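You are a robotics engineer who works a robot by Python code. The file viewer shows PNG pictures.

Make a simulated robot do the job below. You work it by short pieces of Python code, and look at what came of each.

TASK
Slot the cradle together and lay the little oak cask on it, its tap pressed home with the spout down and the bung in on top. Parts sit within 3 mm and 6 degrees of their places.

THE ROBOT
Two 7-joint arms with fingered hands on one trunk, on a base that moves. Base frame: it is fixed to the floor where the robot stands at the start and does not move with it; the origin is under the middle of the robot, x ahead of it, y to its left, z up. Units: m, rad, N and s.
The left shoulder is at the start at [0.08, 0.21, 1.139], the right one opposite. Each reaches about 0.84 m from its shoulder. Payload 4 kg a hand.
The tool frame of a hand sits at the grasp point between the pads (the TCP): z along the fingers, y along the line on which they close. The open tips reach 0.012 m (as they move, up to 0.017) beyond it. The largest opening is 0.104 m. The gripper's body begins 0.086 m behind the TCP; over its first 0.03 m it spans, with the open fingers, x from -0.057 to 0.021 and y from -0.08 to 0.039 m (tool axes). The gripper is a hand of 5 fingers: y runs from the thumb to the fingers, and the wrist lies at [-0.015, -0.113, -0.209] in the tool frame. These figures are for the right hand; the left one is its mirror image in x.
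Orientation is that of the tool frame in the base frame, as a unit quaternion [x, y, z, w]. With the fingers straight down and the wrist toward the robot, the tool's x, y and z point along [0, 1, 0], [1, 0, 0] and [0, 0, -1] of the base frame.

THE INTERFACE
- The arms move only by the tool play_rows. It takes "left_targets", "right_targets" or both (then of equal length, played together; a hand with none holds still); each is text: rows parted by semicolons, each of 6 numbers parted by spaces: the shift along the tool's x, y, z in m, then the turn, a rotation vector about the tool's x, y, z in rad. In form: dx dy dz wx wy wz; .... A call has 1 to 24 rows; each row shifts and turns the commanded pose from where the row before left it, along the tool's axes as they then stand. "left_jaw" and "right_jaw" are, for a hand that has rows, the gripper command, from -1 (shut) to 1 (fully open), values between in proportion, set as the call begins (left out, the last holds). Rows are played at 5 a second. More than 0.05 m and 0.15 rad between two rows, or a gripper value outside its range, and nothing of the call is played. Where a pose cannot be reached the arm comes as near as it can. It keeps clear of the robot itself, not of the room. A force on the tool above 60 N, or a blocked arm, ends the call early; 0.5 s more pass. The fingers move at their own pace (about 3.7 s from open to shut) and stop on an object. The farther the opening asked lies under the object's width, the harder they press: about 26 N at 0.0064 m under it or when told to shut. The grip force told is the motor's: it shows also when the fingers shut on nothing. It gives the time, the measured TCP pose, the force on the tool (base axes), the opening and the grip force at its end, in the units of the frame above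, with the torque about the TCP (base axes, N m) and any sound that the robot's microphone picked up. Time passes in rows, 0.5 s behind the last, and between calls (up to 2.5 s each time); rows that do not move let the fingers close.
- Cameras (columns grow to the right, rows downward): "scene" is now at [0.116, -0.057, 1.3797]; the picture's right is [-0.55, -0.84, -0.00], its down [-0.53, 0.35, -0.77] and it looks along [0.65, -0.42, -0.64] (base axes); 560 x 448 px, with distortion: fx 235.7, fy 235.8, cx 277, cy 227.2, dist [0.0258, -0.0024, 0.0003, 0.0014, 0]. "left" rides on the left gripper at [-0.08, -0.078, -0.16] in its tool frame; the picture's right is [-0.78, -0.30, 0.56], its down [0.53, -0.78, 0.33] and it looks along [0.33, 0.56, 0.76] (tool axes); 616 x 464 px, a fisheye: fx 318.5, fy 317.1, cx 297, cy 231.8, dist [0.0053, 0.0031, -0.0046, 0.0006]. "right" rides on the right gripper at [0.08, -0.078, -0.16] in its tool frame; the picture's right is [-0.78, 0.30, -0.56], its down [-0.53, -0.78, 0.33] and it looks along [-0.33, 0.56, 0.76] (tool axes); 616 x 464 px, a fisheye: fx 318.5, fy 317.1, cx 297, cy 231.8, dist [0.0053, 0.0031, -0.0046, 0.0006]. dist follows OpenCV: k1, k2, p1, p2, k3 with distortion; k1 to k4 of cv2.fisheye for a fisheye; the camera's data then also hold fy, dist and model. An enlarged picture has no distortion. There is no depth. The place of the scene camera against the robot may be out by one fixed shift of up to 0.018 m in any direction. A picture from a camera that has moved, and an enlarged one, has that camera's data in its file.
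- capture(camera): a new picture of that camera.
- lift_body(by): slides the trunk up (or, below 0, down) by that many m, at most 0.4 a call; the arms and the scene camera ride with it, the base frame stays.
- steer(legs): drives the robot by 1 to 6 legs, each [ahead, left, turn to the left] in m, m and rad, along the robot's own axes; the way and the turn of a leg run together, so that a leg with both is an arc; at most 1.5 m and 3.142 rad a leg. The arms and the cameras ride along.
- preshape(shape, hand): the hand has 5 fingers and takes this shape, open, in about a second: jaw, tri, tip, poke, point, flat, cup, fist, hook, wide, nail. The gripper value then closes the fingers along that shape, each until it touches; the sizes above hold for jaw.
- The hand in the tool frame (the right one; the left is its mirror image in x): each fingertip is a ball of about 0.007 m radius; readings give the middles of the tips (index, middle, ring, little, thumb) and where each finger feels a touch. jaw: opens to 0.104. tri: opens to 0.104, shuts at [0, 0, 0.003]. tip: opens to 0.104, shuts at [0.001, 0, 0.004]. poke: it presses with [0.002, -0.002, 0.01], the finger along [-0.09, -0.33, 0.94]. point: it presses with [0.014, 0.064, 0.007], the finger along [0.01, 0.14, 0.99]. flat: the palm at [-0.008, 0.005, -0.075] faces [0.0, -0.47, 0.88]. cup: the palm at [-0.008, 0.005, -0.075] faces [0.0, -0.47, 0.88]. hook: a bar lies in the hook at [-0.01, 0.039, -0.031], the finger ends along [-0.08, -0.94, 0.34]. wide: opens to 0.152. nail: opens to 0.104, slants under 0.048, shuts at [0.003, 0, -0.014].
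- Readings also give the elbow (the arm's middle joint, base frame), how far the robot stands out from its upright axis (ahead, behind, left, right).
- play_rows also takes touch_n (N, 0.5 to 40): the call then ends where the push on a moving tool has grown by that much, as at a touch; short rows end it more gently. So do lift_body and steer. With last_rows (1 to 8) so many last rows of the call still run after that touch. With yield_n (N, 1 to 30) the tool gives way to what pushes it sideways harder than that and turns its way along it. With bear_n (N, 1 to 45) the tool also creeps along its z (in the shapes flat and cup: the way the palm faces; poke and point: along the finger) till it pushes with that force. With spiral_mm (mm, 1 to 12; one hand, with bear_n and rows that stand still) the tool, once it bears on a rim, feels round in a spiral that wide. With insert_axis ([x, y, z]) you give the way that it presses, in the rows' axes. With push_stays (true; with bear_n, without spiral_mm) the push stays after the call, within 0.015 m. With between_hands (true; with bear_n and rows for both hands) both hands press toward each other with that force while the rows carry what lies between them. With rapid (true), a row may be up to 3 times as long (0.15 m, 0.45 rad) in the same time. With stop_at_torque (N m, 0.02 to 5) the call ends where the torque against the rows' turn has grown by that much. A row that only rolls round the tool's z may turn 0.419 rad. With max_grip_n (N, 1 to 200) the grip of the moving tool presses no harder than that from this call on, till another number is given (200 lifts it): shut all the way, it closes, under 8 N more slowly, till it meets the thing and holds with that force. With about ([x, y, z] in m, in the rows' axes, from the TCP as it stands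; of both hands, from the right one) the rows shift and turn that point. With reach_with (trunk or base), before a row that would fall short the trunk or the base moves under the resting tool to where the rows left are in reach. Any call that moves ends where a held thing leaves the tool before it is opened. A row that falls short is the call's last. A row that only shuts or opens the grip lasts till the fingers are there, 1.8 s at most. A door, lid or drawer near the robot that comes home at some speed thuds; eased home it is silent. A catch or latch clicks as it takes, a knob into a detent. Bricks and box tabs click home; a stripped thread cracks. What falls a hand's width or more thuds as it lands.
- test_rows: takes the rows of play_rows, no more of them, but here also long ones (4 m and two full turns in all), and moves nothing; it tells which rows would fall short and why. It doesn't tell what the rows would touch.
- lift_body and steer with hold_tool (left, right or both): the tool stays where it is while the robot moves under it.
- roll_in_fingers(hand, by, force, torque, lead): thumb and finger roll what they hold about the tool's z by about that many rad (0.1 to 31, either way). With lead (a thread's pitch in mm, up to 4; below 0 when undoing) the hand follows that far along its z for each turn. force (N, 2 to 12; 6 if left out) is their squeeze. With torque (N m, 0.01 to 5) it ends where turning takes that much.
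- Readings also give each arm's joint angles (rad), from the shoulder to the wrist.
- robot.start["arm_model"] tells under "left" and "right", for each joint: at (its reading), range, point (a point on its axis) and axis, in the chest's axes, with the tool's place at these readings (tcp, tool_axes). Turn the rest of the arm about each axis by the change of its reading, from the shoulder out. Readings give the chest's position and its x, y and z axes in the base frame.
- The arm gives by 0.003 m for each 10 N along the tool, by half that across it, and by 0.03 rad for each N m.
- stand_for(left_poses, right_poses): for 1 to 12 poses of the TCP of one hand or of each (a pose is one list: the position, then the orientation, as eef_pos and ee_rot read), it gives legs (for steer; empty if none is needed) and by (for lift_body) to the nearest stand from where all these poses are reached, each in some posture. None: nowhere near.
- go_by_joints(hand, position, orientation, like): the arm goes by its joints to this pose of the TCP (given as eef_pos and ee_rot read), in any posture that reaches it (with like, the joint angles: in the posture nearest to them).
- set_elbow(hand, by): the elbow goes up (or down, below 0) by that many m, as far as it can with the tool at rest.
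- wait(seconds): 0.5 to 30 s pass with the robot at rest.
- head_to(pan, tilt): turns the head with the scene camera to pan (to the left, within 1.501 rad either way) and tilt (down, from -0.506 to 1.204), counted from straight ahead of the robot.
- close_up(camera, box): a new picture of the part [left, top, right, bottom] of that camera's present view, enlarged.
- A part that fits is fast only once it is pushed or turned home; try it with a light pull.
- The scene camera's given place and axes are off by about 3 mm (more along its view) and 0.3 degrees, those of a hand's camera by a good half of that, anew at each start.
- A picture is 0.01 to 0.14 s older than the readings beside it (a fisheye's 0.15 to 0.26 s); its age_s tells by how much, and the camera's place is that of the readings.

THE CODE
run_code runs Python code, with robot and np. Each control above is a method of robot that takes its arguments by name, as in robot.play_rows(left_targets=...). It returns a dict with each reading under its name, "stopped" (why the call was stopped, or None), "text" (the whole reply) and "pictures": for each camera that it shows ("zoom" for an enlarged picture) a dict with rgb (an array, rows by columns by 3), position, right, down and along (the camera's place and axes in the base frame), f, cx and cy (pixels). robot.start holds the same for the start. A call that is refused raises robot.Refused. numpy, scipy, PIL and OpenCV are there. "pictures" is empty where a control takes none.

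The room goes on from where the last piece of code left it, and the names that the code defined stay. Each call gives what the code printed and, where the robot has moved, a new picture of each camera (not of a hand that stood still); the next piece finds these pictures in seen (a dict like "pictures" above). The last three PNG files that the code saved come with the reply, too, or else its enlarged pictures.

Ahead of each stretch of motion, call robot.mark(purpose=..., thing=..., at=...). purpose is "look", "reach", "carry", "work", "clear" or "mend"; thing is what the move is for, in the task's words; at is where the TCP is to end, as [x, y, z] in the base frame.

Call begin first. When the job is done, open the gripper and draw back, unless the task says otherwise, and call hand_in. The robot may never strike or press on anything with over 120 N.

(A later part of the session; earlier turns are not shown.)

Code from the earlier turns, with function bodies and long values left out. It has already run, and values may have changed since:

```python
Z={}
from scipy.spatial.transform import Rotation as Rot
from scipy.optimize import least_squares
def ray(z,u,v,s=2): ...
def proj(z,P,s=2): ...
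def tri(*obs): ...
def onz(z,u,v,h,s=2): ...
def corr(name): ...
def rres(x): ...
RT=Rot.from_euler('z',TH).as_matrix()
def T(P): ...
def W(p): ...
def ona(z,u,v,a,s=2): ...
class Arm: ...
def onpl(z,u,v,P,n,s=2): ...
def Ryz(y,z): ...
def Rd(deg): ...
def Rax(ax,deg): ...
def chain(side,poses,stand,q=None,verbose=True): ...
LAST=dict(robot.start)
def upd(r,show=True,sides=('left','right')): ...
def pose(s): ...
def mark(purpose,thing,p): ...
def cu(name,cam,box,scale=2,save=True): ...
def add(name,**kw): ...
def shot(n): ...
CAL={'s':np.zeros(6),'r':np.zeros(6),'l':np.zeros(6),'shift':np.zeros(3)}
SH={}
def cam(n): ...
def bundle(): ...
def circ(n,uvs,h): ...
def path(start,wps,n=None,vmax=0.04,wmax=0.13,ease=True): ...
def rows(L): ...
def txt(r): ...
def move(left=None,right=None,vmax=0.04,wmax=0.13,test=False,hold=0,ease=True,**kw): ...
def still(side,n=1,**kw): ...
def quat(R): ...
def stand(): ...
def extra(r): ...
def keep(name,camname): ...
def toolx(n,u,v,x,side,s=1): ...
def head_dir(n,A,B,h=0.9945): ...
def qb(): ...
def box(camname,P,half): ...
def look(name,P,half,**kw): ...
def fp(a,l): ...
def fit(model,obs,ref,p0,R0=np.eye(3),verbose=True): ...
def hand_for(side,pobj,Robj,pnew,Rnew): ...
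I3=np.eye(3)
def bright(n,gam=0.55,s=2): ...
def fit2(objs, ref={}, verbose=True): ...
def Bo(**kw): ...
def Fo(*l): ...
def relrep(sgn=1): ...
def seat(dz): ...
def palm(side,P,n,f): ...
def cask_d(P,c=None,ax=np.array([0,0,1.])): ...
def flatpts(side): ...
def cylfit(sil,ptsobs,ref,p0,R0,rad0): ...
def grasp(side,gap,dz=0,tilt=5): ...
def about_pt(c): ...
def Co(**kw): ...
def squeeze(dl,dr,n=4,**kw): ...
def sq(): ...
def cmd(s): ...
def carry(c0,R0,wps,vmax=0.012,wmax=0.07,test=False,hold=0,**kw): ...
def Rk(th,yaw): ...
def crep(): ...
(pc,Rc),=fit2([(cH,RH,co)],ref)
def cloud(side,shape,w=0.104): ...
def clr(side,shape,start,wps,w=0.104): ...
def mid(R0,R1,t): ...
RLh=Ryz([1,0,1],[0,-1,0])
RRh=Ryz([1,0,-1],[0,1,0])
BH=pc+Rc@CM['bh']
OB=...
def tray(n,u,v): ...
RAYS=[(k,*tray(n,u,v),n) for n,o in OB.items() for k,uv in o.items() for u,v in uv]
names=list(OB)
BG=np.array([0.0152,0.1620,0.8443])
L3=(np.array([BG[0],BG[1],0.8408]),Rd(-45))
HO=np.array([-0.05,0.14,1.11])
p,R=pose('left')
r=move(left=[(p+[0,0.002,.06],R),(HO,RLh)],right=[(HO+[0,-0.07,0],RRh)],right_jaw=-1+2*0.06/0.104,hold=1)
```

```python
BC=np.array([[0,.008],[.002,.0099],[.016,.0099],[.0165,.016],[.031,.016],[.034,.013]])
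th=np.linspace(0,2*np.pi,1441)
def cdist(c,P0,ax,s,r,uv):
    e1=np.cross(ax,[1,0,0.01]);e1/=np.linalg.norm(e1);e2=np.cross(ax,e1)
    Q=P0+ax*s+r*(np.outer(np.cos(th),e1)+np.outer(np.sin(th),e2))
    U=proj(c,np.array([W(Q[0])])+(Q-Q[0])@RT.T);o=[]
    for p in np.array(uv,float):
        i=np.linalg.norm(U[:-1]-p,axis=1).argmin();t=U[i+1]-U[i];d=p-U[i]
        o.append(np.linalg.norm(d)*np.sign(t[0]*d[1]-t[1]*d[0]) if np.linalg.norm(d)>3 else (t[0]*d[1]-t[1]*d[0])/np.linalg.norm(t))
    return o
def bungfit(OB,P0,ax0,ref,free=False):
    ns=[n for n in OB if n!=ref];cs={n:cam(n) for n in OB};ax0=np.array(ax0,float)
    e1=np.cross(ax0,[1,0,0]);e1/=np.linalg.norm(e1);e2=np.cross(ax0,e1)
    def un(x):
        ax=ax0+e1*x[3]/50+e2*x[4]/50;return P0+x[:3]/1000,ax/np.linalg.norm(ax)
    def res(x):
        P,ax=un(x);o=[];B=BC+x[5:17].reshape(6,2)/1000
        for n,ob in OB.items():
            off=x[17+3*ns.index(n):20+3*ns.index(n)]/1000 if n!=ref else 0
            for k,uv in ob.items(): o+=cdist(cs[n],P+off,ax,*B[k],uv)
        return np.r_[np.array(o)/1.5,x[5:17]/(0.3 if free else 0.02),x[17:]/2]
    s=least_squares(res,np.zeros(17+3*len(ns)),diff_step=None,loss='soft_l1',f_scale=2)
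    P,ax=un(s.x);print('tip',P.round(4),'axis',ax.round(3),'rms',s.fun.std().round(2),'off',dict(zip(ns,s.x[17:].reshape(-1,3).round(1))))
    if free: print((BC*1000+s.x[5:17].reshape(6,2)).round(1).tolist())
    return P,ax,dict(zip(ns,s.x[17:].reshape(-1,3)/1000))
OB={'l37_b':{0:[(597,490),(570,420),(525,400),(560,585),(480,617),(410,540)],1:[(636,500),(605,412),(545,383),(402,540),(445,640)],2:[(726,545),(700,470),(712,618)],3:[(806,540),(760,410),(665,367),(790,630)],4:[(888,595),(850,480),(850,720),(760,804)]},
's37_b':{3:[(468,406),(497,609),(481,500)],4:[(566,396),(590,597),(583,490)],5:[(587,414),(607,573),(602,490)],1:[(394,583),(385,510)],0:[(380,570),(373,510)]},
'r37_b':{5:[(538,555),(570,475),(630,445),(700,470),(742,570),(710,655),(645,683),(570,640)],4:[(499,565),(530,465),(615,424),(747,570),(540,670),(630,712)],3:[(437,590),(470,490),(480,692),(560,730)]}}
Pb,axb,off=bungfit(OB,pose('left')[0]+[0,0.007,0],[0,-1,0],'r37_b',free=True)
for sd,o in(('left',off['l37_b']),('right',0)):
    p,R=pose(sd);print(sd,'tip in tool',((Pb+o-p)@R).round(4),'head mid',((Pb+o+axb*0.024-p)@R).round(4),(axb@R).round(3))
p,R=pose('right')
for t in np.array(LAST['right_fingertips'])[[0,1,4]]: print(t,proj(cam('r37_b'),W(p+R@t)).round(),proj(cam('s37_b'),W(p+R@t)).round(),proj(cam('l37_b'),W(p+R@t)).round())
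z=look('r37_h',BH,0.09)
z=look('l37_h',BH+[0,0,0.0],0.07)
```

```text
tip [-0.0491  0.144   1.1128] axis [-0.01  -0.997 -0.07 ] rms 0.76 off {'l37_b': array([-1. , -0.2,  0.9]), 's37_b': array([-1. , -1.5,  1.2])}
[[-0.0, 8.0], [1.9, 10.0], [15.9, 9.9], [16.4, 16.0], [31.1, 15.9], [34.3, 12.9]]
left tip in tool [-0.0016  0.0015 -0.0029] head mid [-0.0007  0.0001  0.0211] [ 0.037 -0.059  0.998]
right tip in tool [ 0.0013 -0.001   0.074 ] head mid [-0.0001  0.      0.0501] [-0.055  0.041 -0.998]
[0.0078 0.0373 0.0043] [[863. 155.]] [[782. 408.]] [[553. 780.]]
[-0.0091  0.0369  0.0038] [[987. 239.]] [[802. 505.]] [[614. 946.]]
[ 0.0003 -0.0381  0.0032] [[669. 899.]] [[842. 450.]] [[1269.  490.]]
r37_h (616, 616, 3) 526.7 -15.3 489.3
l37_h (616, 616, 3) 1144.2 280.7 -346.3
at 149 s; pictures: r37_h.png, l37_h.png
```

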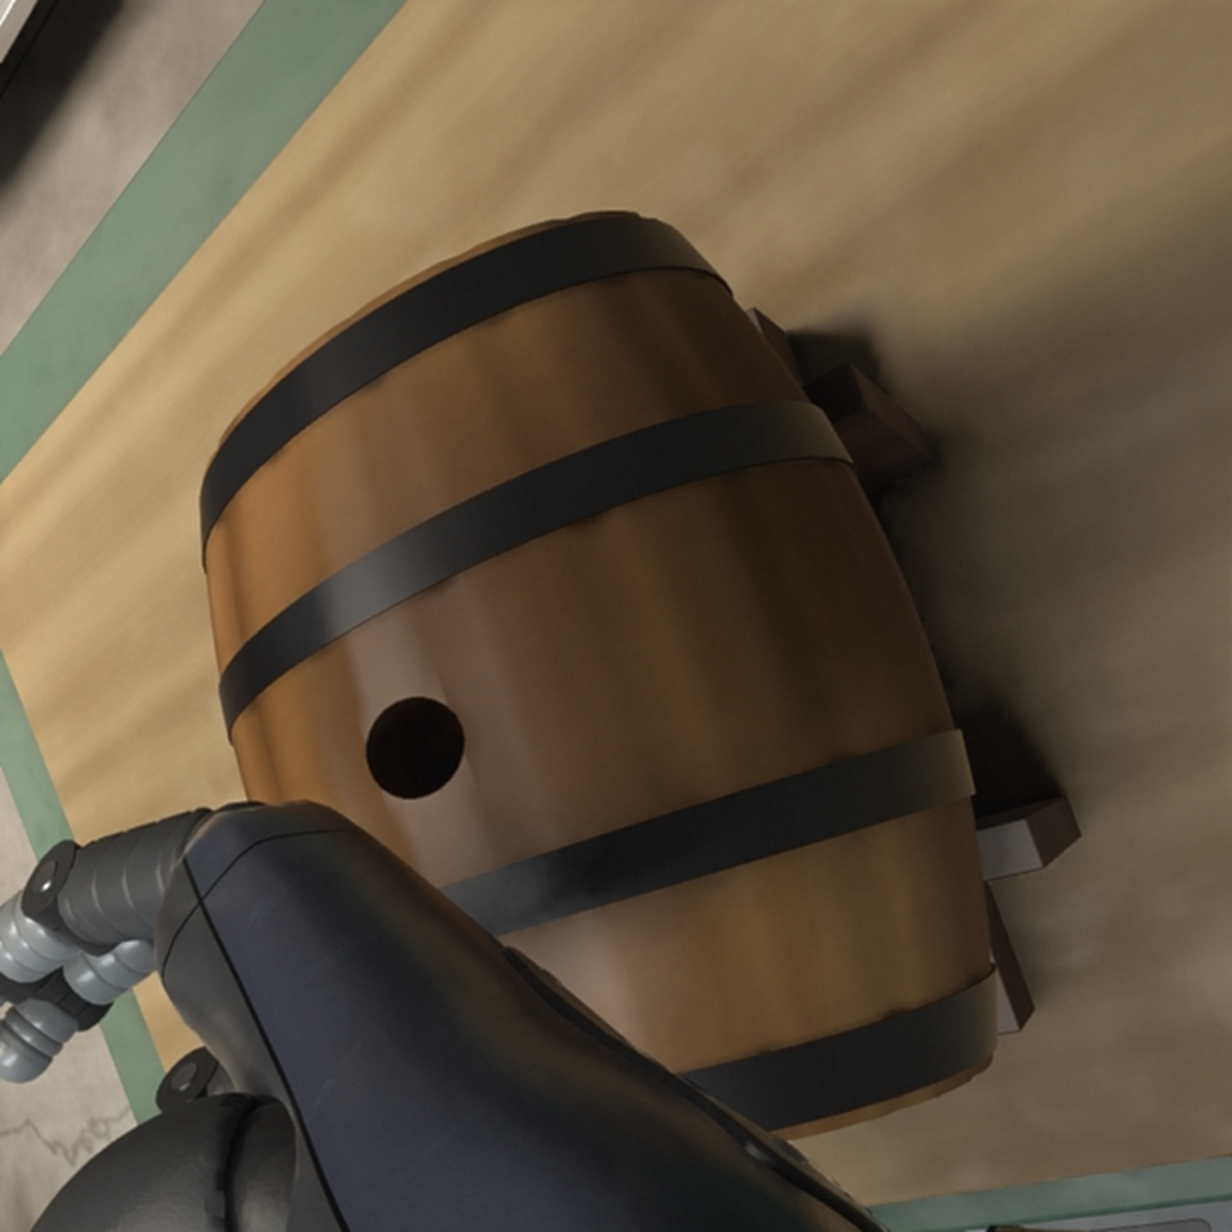

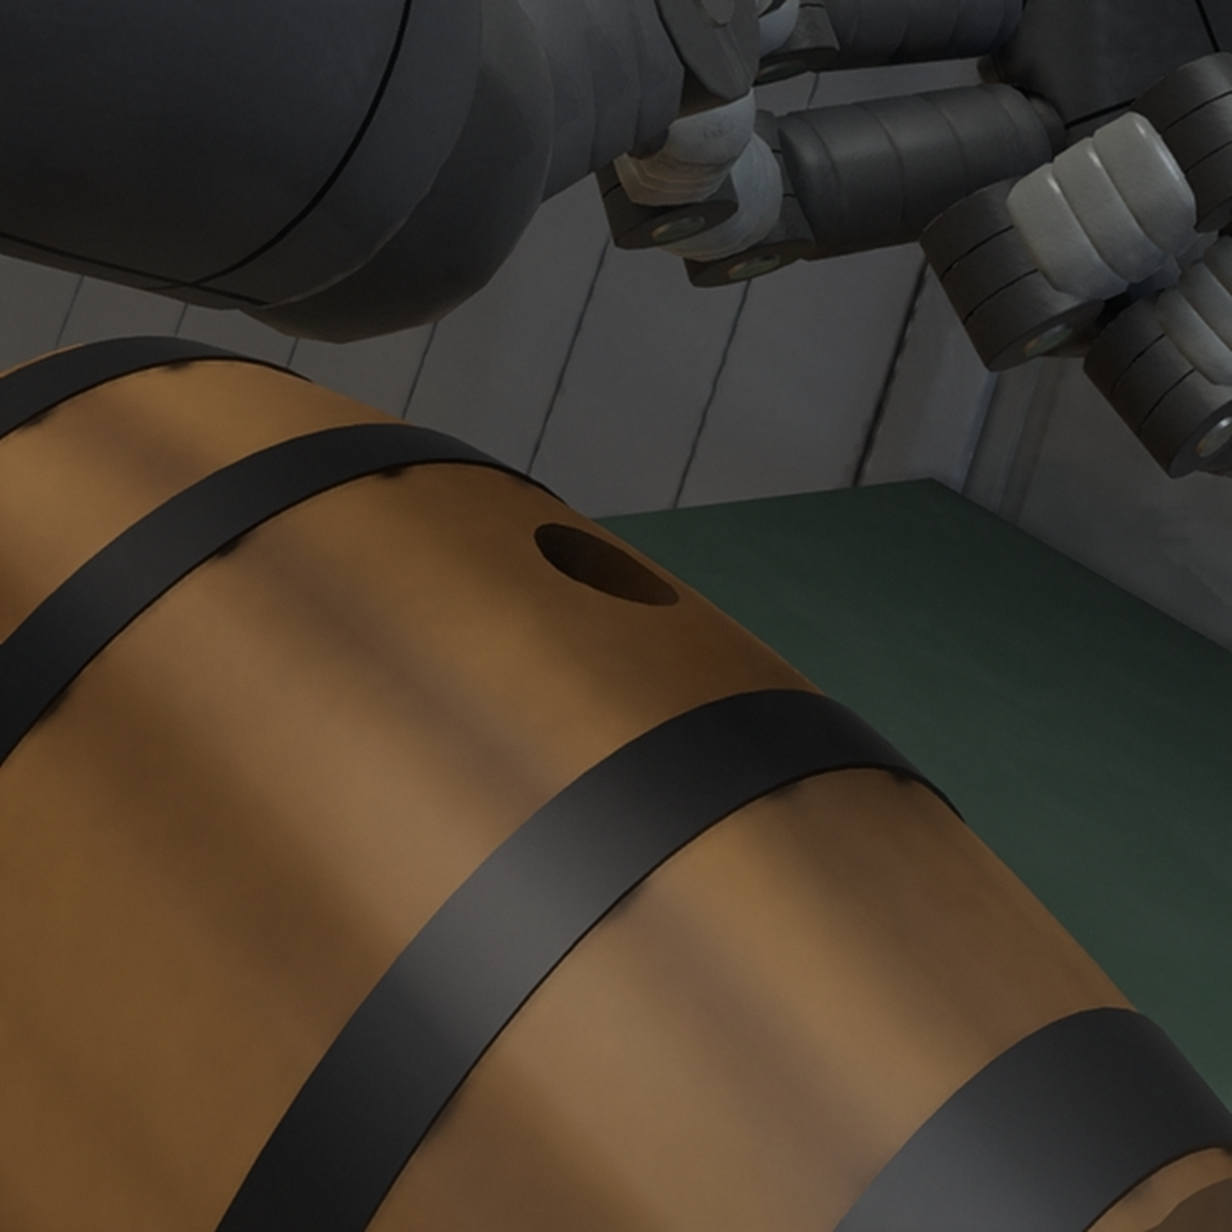

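```python
Rg=Ryz([1,0,-1],-axb)
pg=Pb+[0,-0.0012,0]+axb*0.0295+Rg@np.array([-0.001,-0.001,0])
mark('reach','bung',pg)
r=move(right=[(pg+axb*0.02,Rg),(pg,Rg)],vmax=0.014,right_jaw=-1+2*0.046/0.104)
print(pg,(pose('right')[0]-pg)@Rg)
if not r['stopped']:
    r=still('right',1,right_jaw=-1,max_grip_n=24)
extra(r);upd(r,sides=['left'])
z=look('l38_b',HO+[0,-0.015,0],0.045)
z=look('s38_b',HO+[0,-0.015,0],0.06)
z=look('r38_b',HO+[0,-0.02,0],0.045)
```

```text
t 150.4 stopped: None
  right p [-0.049   0.1129  1.1102] y [ 0.709  0.035 -0.705] z [0.019 0.997 0.068] F [-0.4  0.1  0.3] Tq [ 0.   -0.01  0.01] w 0.0439 gf 0.0
[-0.0508  0.1134  1.1107] [ 0.001   0.0016 -0.0005]
t 152.1 stopped: None
  right p [-0.05    0.1146  1.1115] y [ 0.708  0.037 -0.705] z [0.016 0.998 0.069] F [-1.5  0.4  0.3] Tq [ 0.01 -0.01 -0.01] w 0.0233 gf 19.3
left_mean force: [0.27, -0.01, -0.1]
left_shape: tri
left_fingertips: [[-0.0086, 0.0146, 0.0044], [0.0085, 0.0114, 0.0025], [0.0249, -0.0051, -0.0658], [0.0373, -0.0059, -0.0707], [0.0009, -0.0129, 0.0036]]
left_touch: [[-0.0065, 0.0097, 0.0048], [0.0045, 0.0074, 0.0037], -, -, [-0.0011, -0.0097, 0.0027]]
left_joint angles: [-1.141, 0.435, 1.45, 1.726, 1.546, -1.393, -0.541]
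right_mean force: [-0.28, 0.21, 0.22]
right_shape: tri
right_fingertips: [[0.009, 0.0172, 0.0038], [-0.0087, 0.017, 0.0041], [-0.0246, -0.0069, -0.0597], [-0.0362, -0.0088, -0.0665], [0.0006, -0.0224, 0.0027]]
right_touch: [[0.0068, 0.0127, 0.0042], [-0.0068, 0.0131, 0.003], -, -, [0.0007, -0.0166, 0.0031]]
right_joint angles: [0.735, 0.469, -0.742, 2.03, 1.197, -1.367, 1.714]
right joints allow a turn about the tool's z of: [2.269, -4.014]
t 152.1 stopped: None
  left p [-0.0498  0.1409  1.1113] y [0.712 0.002 0.703] z [ 0.006 -1.    -0.003] F [ 0.8 -0.8 -0.6] Tq [-0.01 -0.   -0.02] w 0.0141 gf 9.0
l38_b (616, 616, 3) 1291.0 223.9 24.1
s38_b (445, 560, 3) 1752.3 614.0 313.2
r38_b (616, 616, 3) 1261.5 358.8 43.8
at 152 s; pictures: scene, right, l38_b.png, s38_b.png, r38_b.png
```

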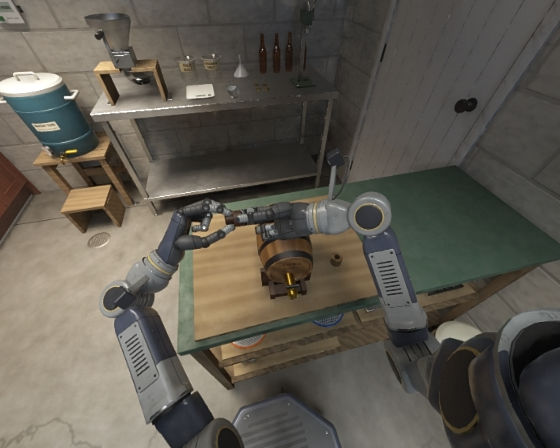

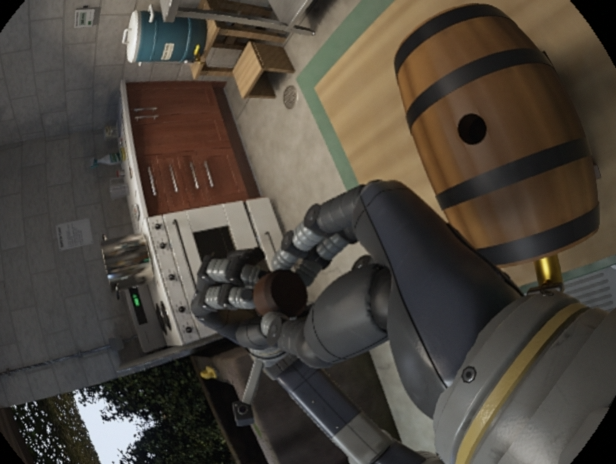

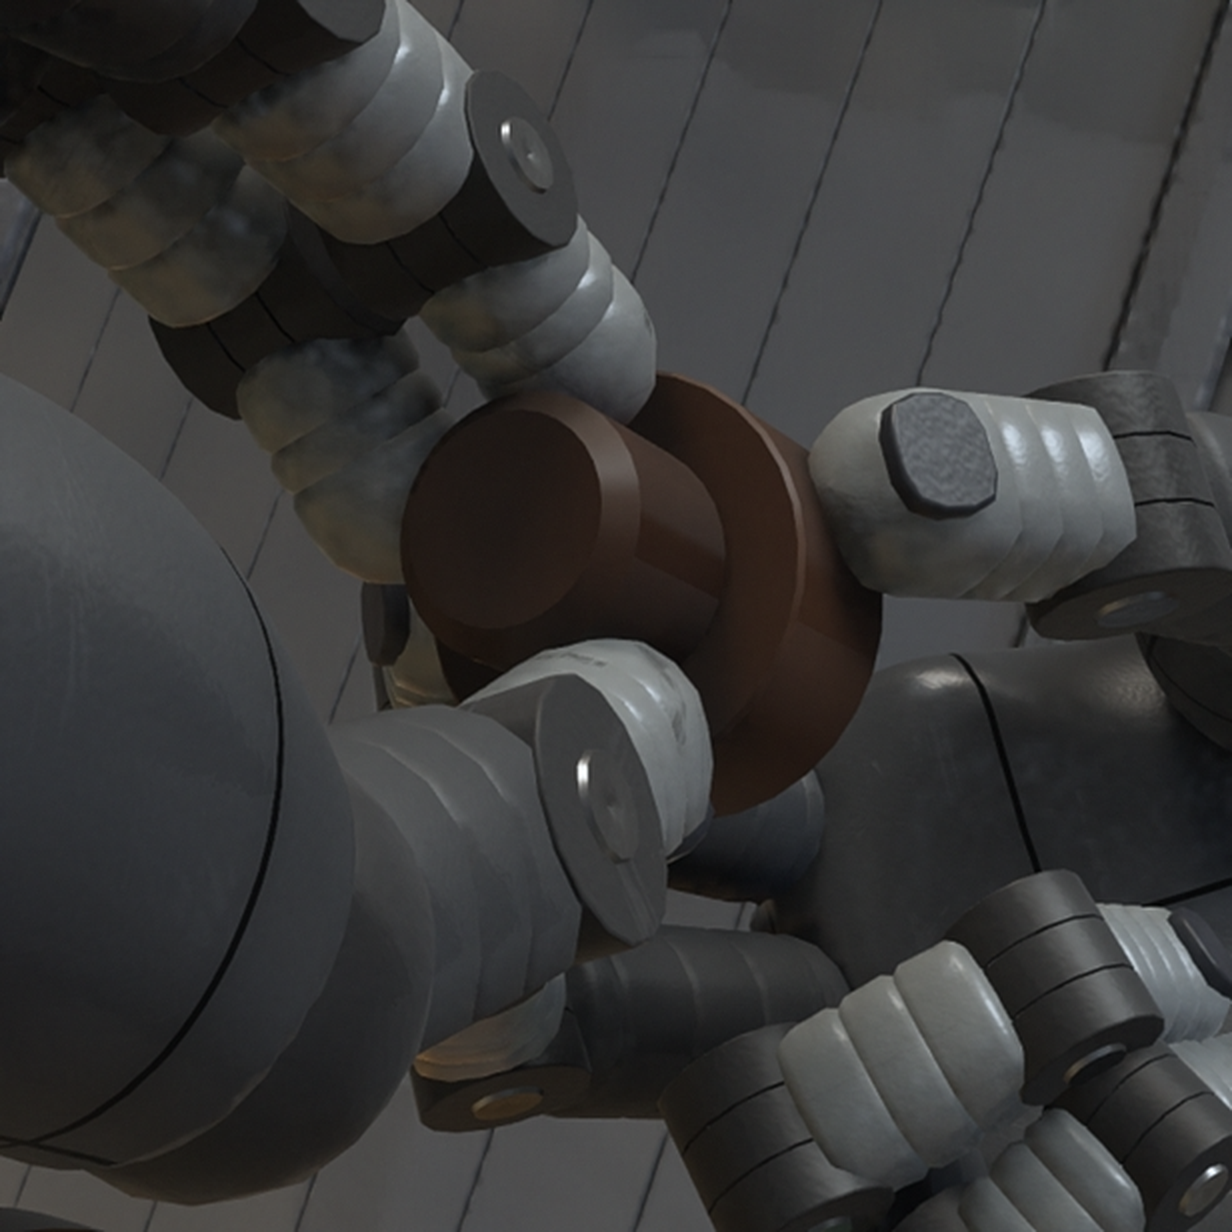

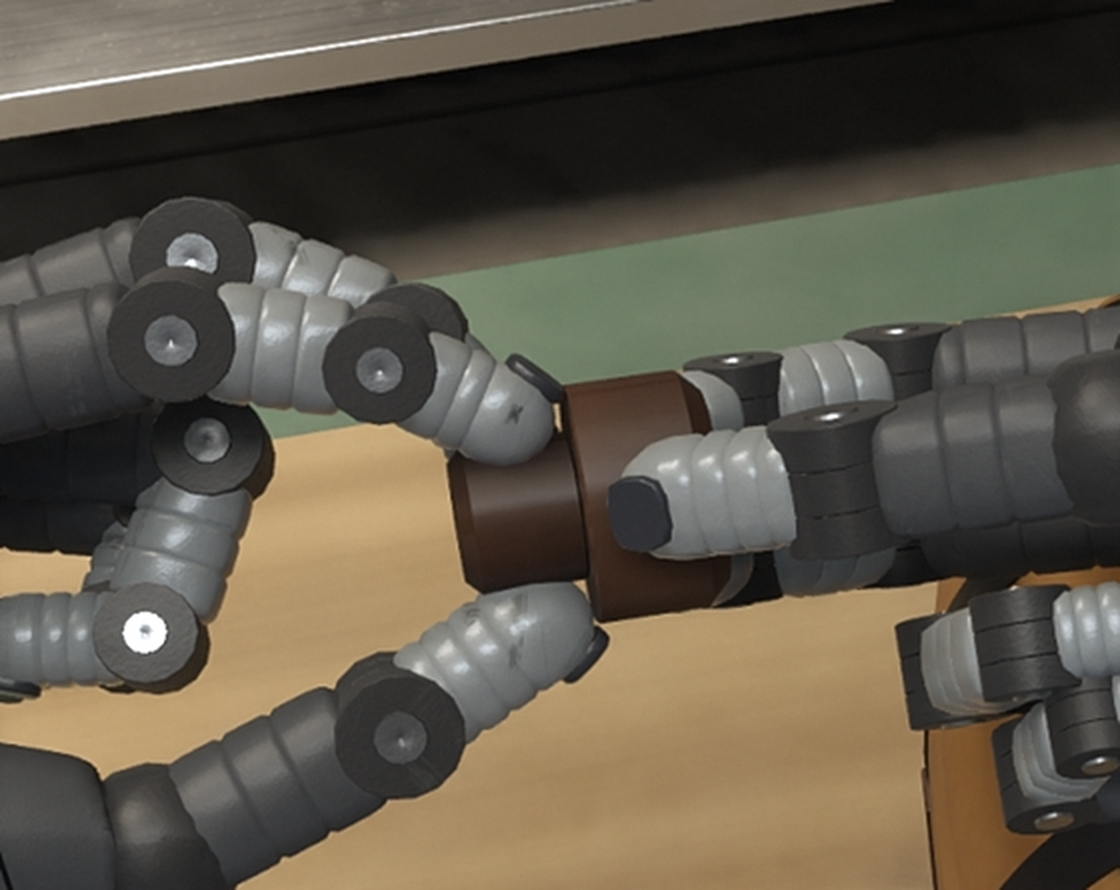

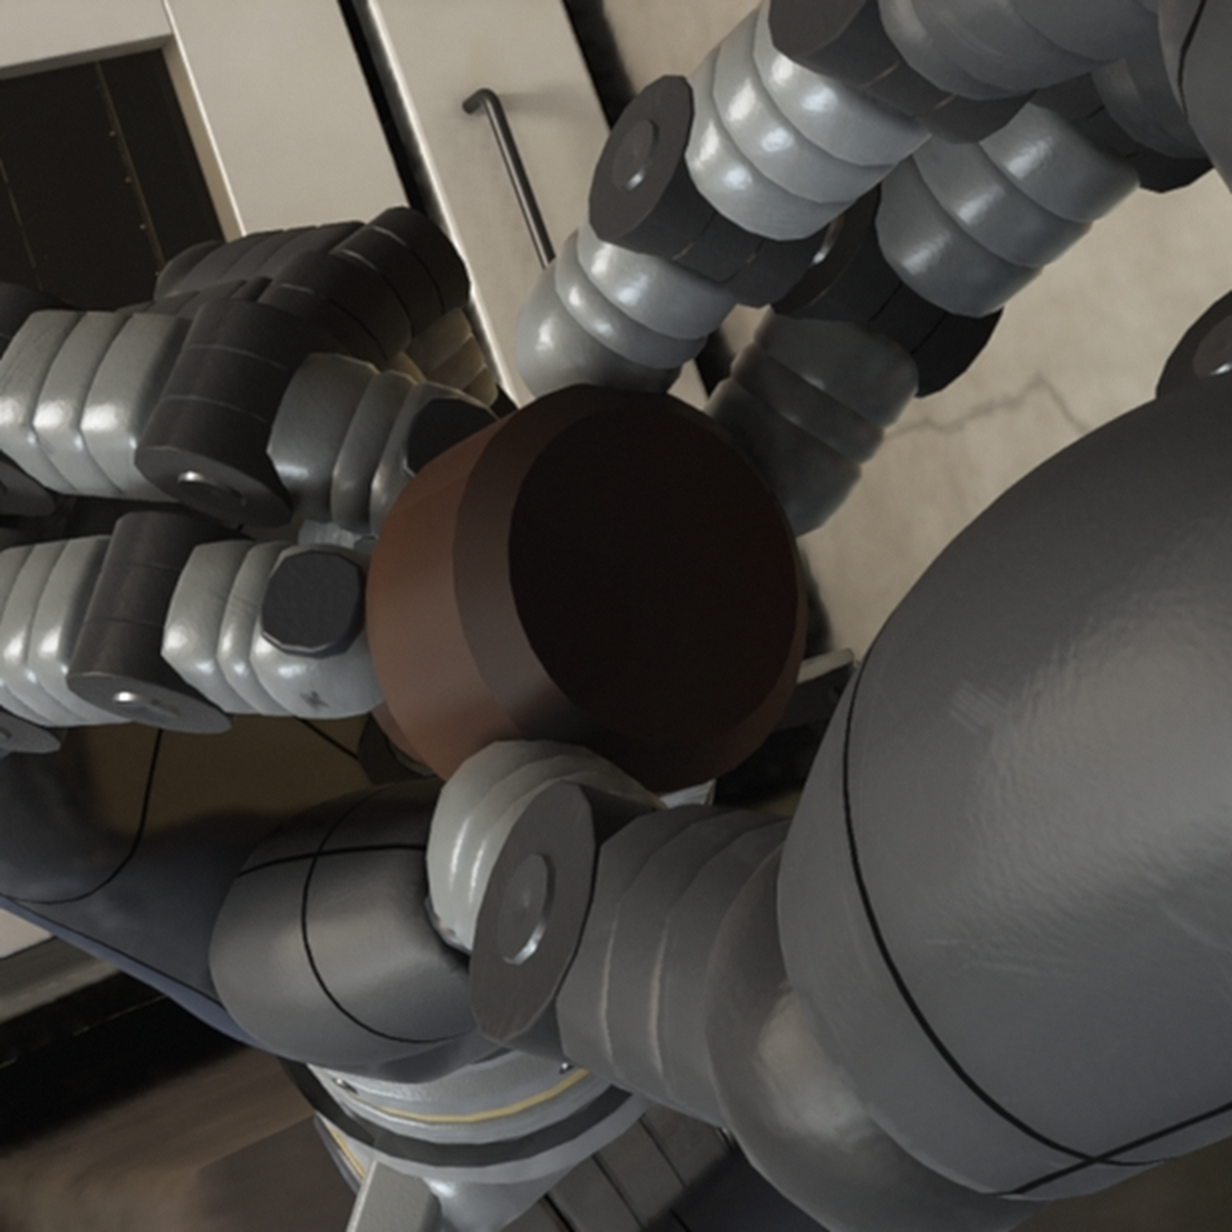

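```python
z=look('r38_h',BH,0.09,save=False)
pL,RL=pose('left');pR,RRn=pose('right')
LW=[(pL-RL[:,2]*0.03,RL),(np.array([0.03,0.215,1.07]),RLh)]
nh=Rc[:,0];print(nh)
Rin=Ryz([1,0,0],-nh)
tb=np.array([0,-0.0015,0.029])   # bung tip in the right tool
hov=BH+nh*0.009-Rin@tb
RW=[(pR-RRn[:,2]*0.015,RRn),(hov+nh*0.03,mid(RRn,Rin,0.93)),(hov,Rin)]
clr('right','tri',(pR,RRn),RW,0.03);clr('left','tri',(pL,RL),LW)
t=move(left=LW,right=RW,test=True)
if 'every row is in reach' in t['text']:
    mark('clear','bung',LW[-1][0])
    r=still('left',1,left_jaw=-1+2*0.034/0.104)
    print(LAST['right_touch'],LAST['right_gripper_width'])
    mark('carry','bung',hov)
    r=move(left=LW,right=RW,left_jaw=-1+2*0.07/0.104,hold=1)
    extra(r)
    z=look('l39_b',BH+[0,0,0.018],0.045)
    z=look('s39_b',BH+[0,0,0.018],0.06)
    z=look('r39_b',BH+[0,0,0.015],0.04)
```

```text
r38_h (616, 616, 3) 271.9 32.6 583.0
[ 0.0049 -0.0358  0.9993]
right tri cask mm [16. 17. 25. 24. 29. 38. 50. 52. 51. 51. 52. 52. 52. 51. 37. 22.] zmin 1.019
left tri cask mm [ 98. 112. 130. 136. 134. 132.] zmin 0.916
15 every row is in reach
left fingertips at the last pose, as now bent (base frame): [[0.761, -0.276, 1.086], [0.771, -0.278, 1.071], [0.794, -0.213, 1.048], [0.803, -0.211, 1.039], [0.749, -0.27, 1.06]]
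right fingertips at the last pose, as now bent (base frame): [[0.684, -0.459, 1.041], [0.678, -0.476, 1.04], [0.65, -0.486, 1.104], [0.645, -0.496, 1.109], [0.644, -0.455, 1.042]]
t 153.6 stopped: None
  left p [-0.05    0.1409  1.1115] y [0.712 0.002 0.703] z [ 0.006 -1.    -0.003] F [-0.8 -0.3  0.4] Tq [-0.02  0.    0.  ] w 0.0333 gf 0.1
[[0.0067, 0.0132, 0.0037], [-0.0071, 0.0115, 0.0034], None, None, [0.001, -0.0182, 0.0031]] 0.0205
t 157.2 stopped: None
  left p [0.0275 0.2133 1.0707] y [ 0.708 -0.003  0.707] z [-0.005 -1.     0.   ] F [ 0.3 -0.3  0. ] Tq [ 0.02  0.02 -0.02] w 0.0702 gf 0.2
  right p [0.0028 0.0013 1.0467] y [1.    0.005 0.001] z [ 0.001  0.039 -0.999] F [0.  0.2 0.7] Tq [ 0.02 -0.03 -0.02] w 0.0201 gf 24.0
left_shape: tri
left_fingertips: [[-0.0087, 0.042, 0.0041], [0.0097, 0.0421, 0.004], [0.0248, -0.0071, -0.0548], [0.0361, -0.0087, -0.0624], [0.0, -0.0434, 0.0024]]
left_joint angles: [-0.539, 0.616, 1.203, 1.292, 1.442, -1.662, -0.66]
right_shape: tri
right_fingertips: [[0.009, 0.0172, 0.0038], [-0.0104, 0.0174, 0.0031], [-0.0251, -0.0039, -0.0662], [-0.0376, -0.0055, -0.0701], [-0.0014, -0.0209, 0.0027]]
right_touch: [[0.007, 0.0131, 0.0042], [-0.007, 0.0123, 0.0045], -, -, [-0.0003, -0.0169, 0.0028]]
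right_joint angles: [0.703, 1.227, -1.159, 1.909, 0.805, -1.667, 0.923]
left joints allow a turn about the tool's z of: [0.873, -3.491]
right joints allow a turn about the tool's z of: [2.269, -3.491]
l39_b (616, 616, 3) 1840.8 -435.2 -567.7
s39_b (445, 560, 3) 2142.7 220.9 328.7
r39_b (616, 616, 3) 1497.1 447.3 -29.6
at 157 s; pictures: scene, right, left, l39_b.png, s39_b.png, r39_b.png
```

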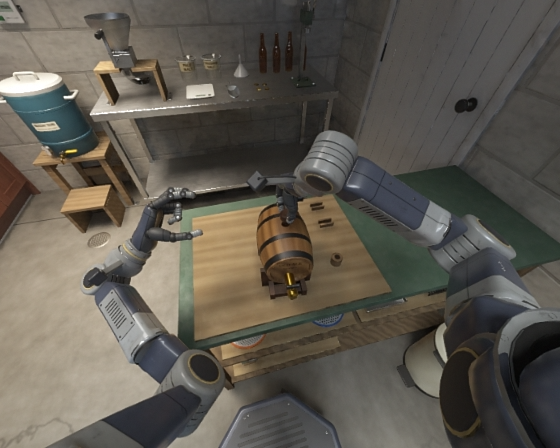

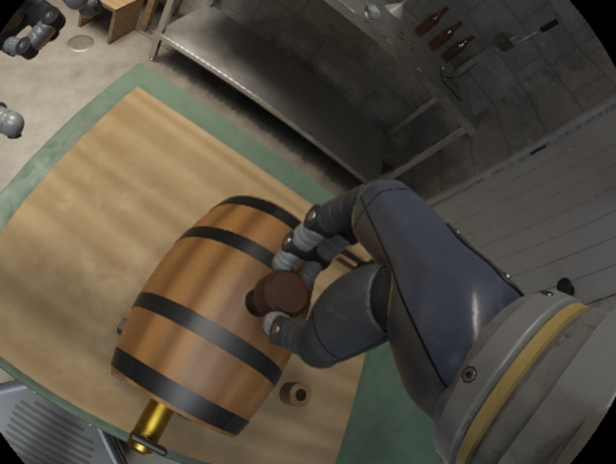

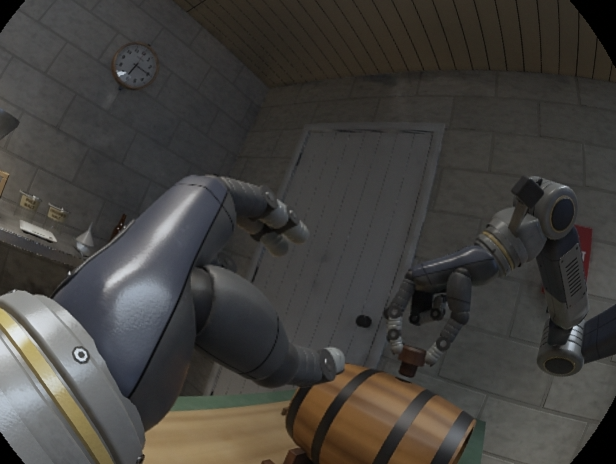

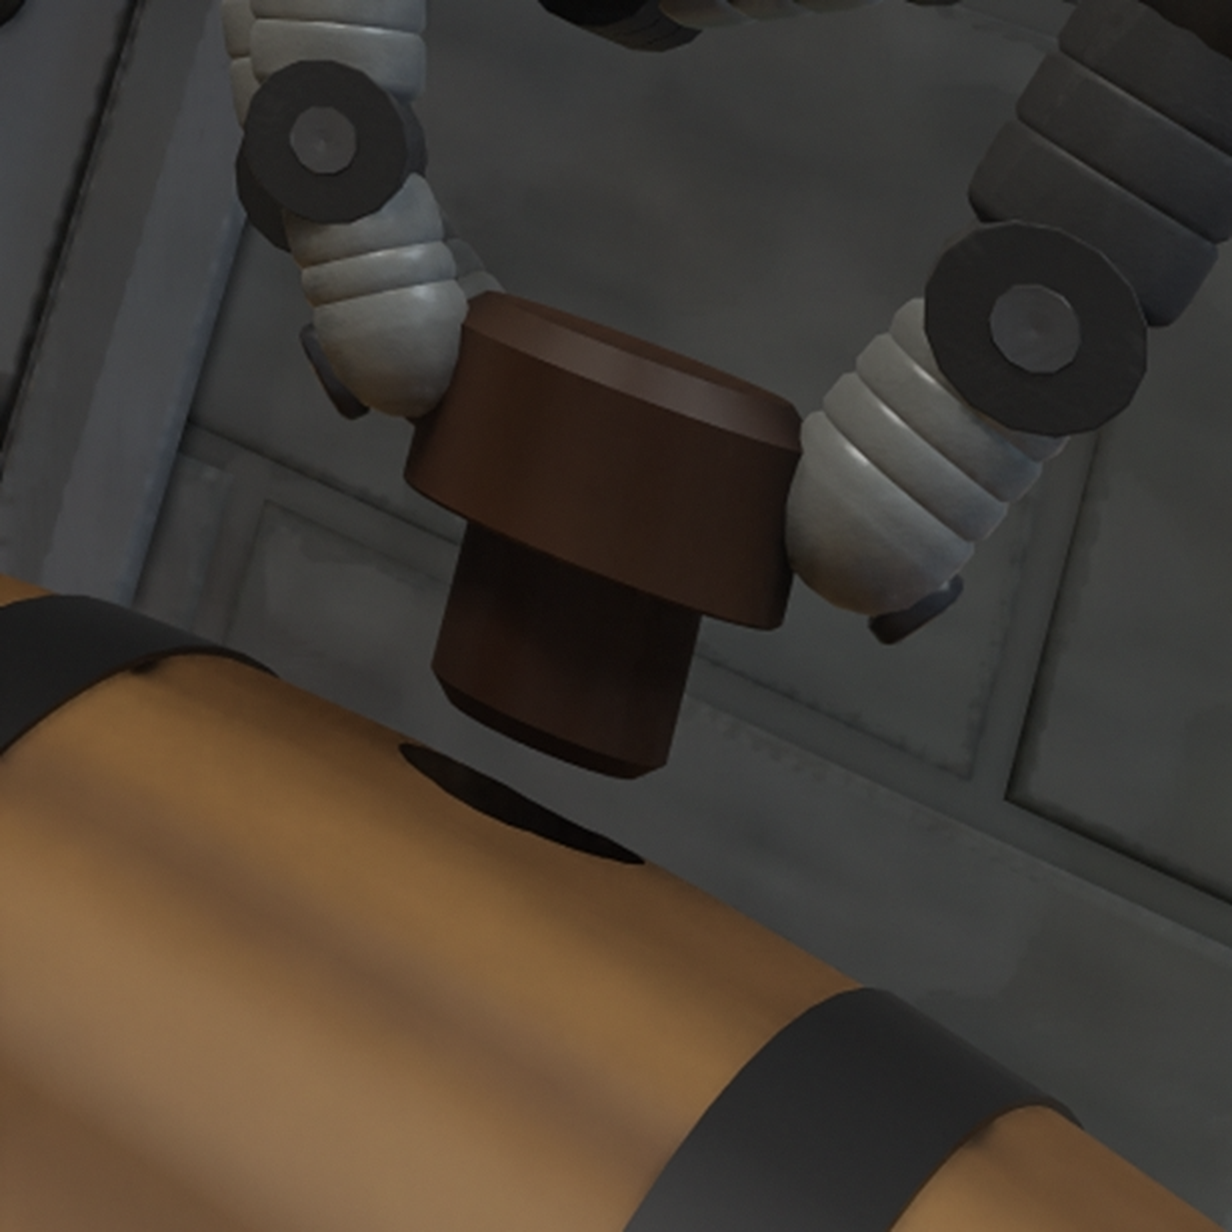

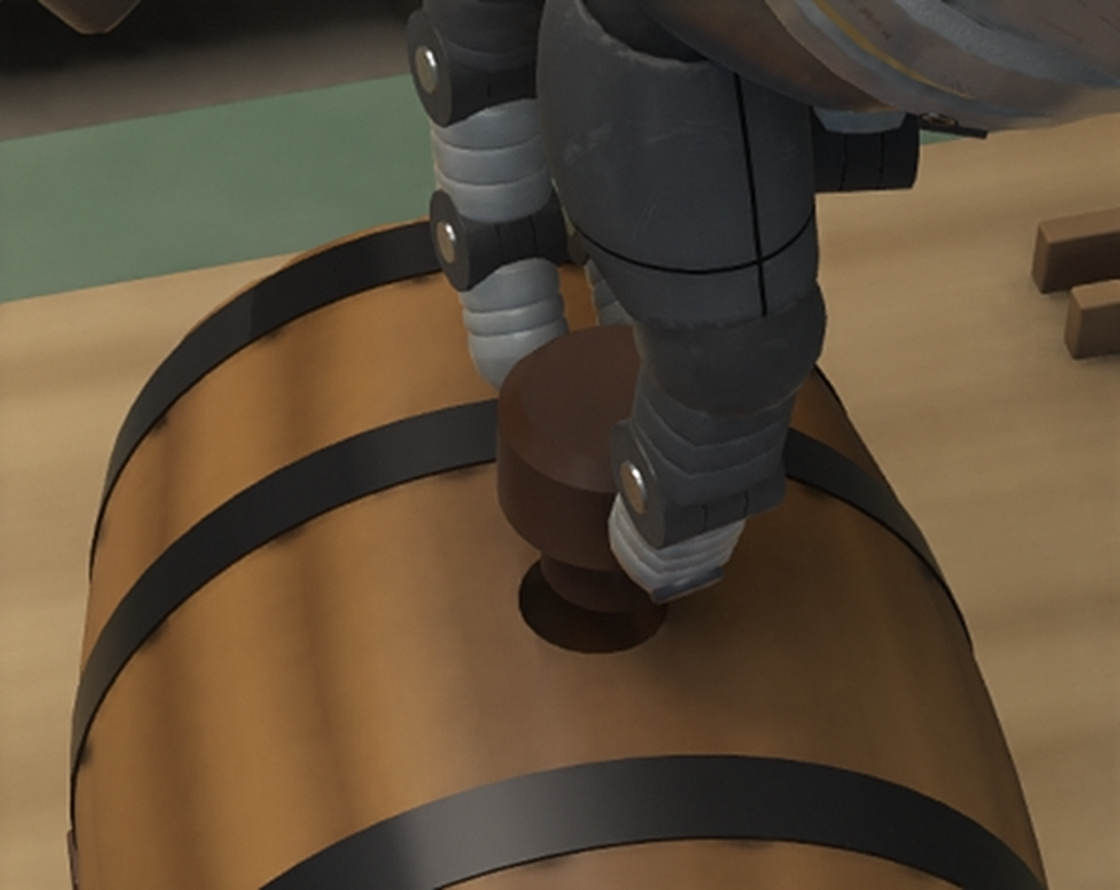

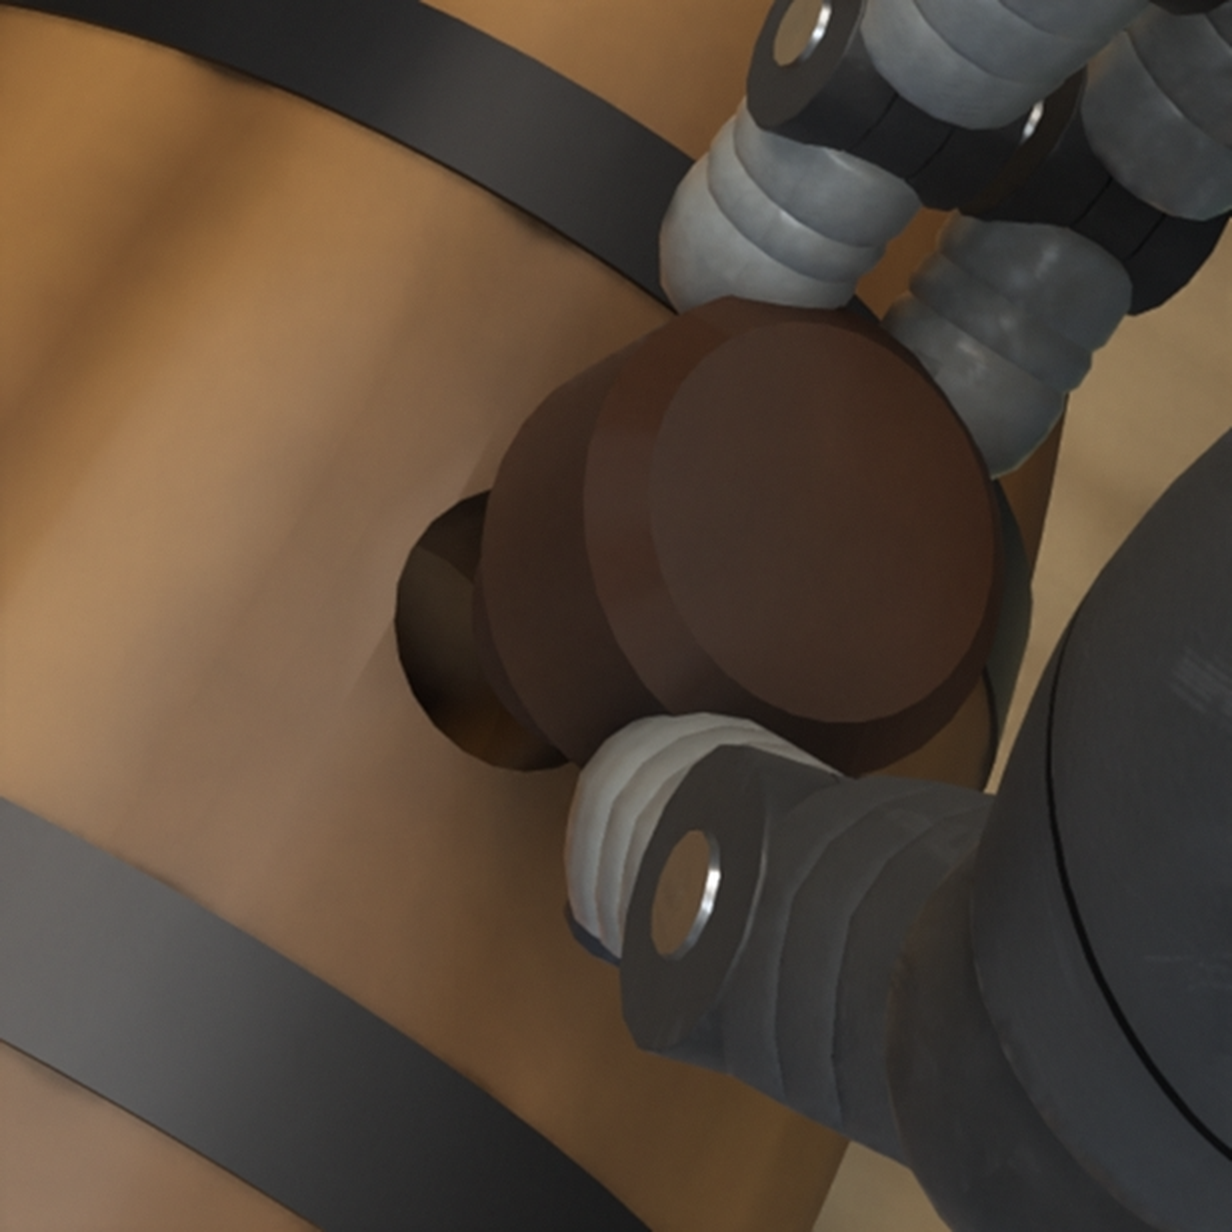

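```python
BC=np.array([[0,.008],[.0019,.00995],[.0159,.0099],[.0164,.016],[.0311,.0159],[.0343,.0129]])
OB={'l39_b':{0:[(447,700),(530,750),(632,778)],1:[(431,667),(666,764),(540,735)],3:[(404,474),(783,624),(580,568),(470,518),(700,613)],4:[(465,325),(620,390),(798,450)],5:[(487,294),(630,362),(790,405)]},
's39_b':{5:[(519,385),(545,436),(600,456),(560,338),(610,326)],4:[(498,415),(530,470),(595,491)],3:[(498,490),(530,545),(595,569)],1:[(541,565),(565,600),(610,612)]},
'r39_b':{5:[(650,500),(690,375),(800,322),(920,370),(995,550),(945,680),(840,721),(710,660)],4:[(584,500),(615,380),(730,296),(615,640),(660,702),(900,758)],3:[(484,570),(505,460),(560,388),(520,700),(575,760)]}}
HB={'l39_b':[(399,745),(644,862),(500,822),(520,790),(450,793),(580,853)],'s39_b':[(519,600),(540,636),(595,653),(650,638),(667,606),(535,565)],'r39_b':[(395,620),(420,535),(485,491),(415,700),(470,755),(530,771)]}
Pb,axb,off=bungfit(OB,BH+nh*0.008,nh,'r39_b')
def holefit(HB,off):
    cs={n:cam(n) for n in HB}
    def res(x):
        o=[]
        for n,uv in HB.items(): o+=cdist(cs[n],BH+x[:3]/1000+off.get(n,0),nh,0,0.0104+x[3]/1000,uv)
        return np.array(o)
    s=least_squares(res,np.zeros(4),loss='soft_l1',f_scale=3);print('hole',(BH+s.x[:3]/1000).round(4),'r',10.4+s.x[3],s.fun.round(1));return BH+s.x[:3]/1000
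H=holefit(HB,off)
d=Pb-H;print('tip above hole',(d@nh*1000).round(1),'lateral',((d-nh*(d@nh))*1000).round(1),'tilt deg',np.degrees(axb-nh).round(1))
p,R=pose('right');print(((Pb-p)@R).round(4),(axb@R).round(3))
```

```text
tip [0.0015 0.0017 1.0141] axis [0.025 0.008 1.   ] rms 1.13 off {'l39_b': array([ 1.4, -0.2, -1.3]), 's39_b': array([ 0.7, -1.1, -0.7])}
hole [0.0013 0.0043 1.0084] r 10.433274860202783 [ 2.6  1.9  3.8 -0.8  1.1  0.6  1.1 -1.3 -4.3 -2.8 -2.7  1.6 -0.7  0.1 -2.2  0.5  0.4  1.5]
tip above hole 5.8 lateral [ 0.2 -2.4 -0.1] tilt deg [1.1 2.5 0. ]
[-0.0009 -0.0013  0.0326] [ 0.047  0.026 -0.999]
at 157 s; pictures: none, as the robot has not moved
```

```python
rv=np.cross(axb,nh);D=Rot.from_rotvec(rv).as_matrix()
w1=hand_for('right',Pb,I3,H+nh*0.004,D)
w2=hand_for('right',Pb,I3,H-nh*0.016,D)
mark('work','bung',w2[0])
r=move(right=[w1,w2],vmax=0.0025,wmax=0.025,ease=False,touch_n=4)
extra(r);print('depth left',((pose('right')[0]-w2[0])*1000).round(1))
z=look('l40_b',BH+[0,0,0.018],0.045)
z=look('s40_b',BH+[0,0,0.018],0.06)
```

```text
t 159.6 stopped: None
  right p [0.0024 0.0034 1.0243] y [1.    0.005 0.018] z [ 0.018  0.08  -0.997] F [-0.2  0.3 -0.6] Tq [ 0.02  0.01 -0.01] w 0.0201 gf 23.8
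left_shape: tri
left_fingertips: [[-0.0087, 0.042, 0.0041], [0.0097, 0.0421, 0.004], [0.0248, -0.0071, -0.0548], [0.0361, -0.0087, -0.0624], [0.0, -0.0434, 0.0024]]
left_joint angles: [-0.538, 0.618, 1.203, 1.29, 1.442, -1.662, -0.661]
right_shape: tri
right_fingertips: [[0.0087, 0.0166, 0.004], [-0.0101, 0.0153, 0.0043], [-0.0251, -0.0039, -0.0662], [-0.0376, -0.0055, -0.0701], [0.0, -0.0212, 0.0031]]
right_touch: [[0.0068, 0.0132, 0.004], [-0.007, 0.0132, 0.0042], -, -, [-0.0003, -0.0168, 0.003]]
right_joint angles: [0.749, 1.143, -1.201, 1.936, 0.744, -1.595, 0.92]
right joints allow a turn about the tool's z of: [2.269, -3.665]
depth left [ 0.5  0.3 -0.6]
l40_b (616, 616, 3) 1835.9 -437.3 -566.1
s40_b (445, 560, 3) 2142.7 220.9 328.7
at 160 s; pictures: scene, right, l40_b.png, s40_b.png
```

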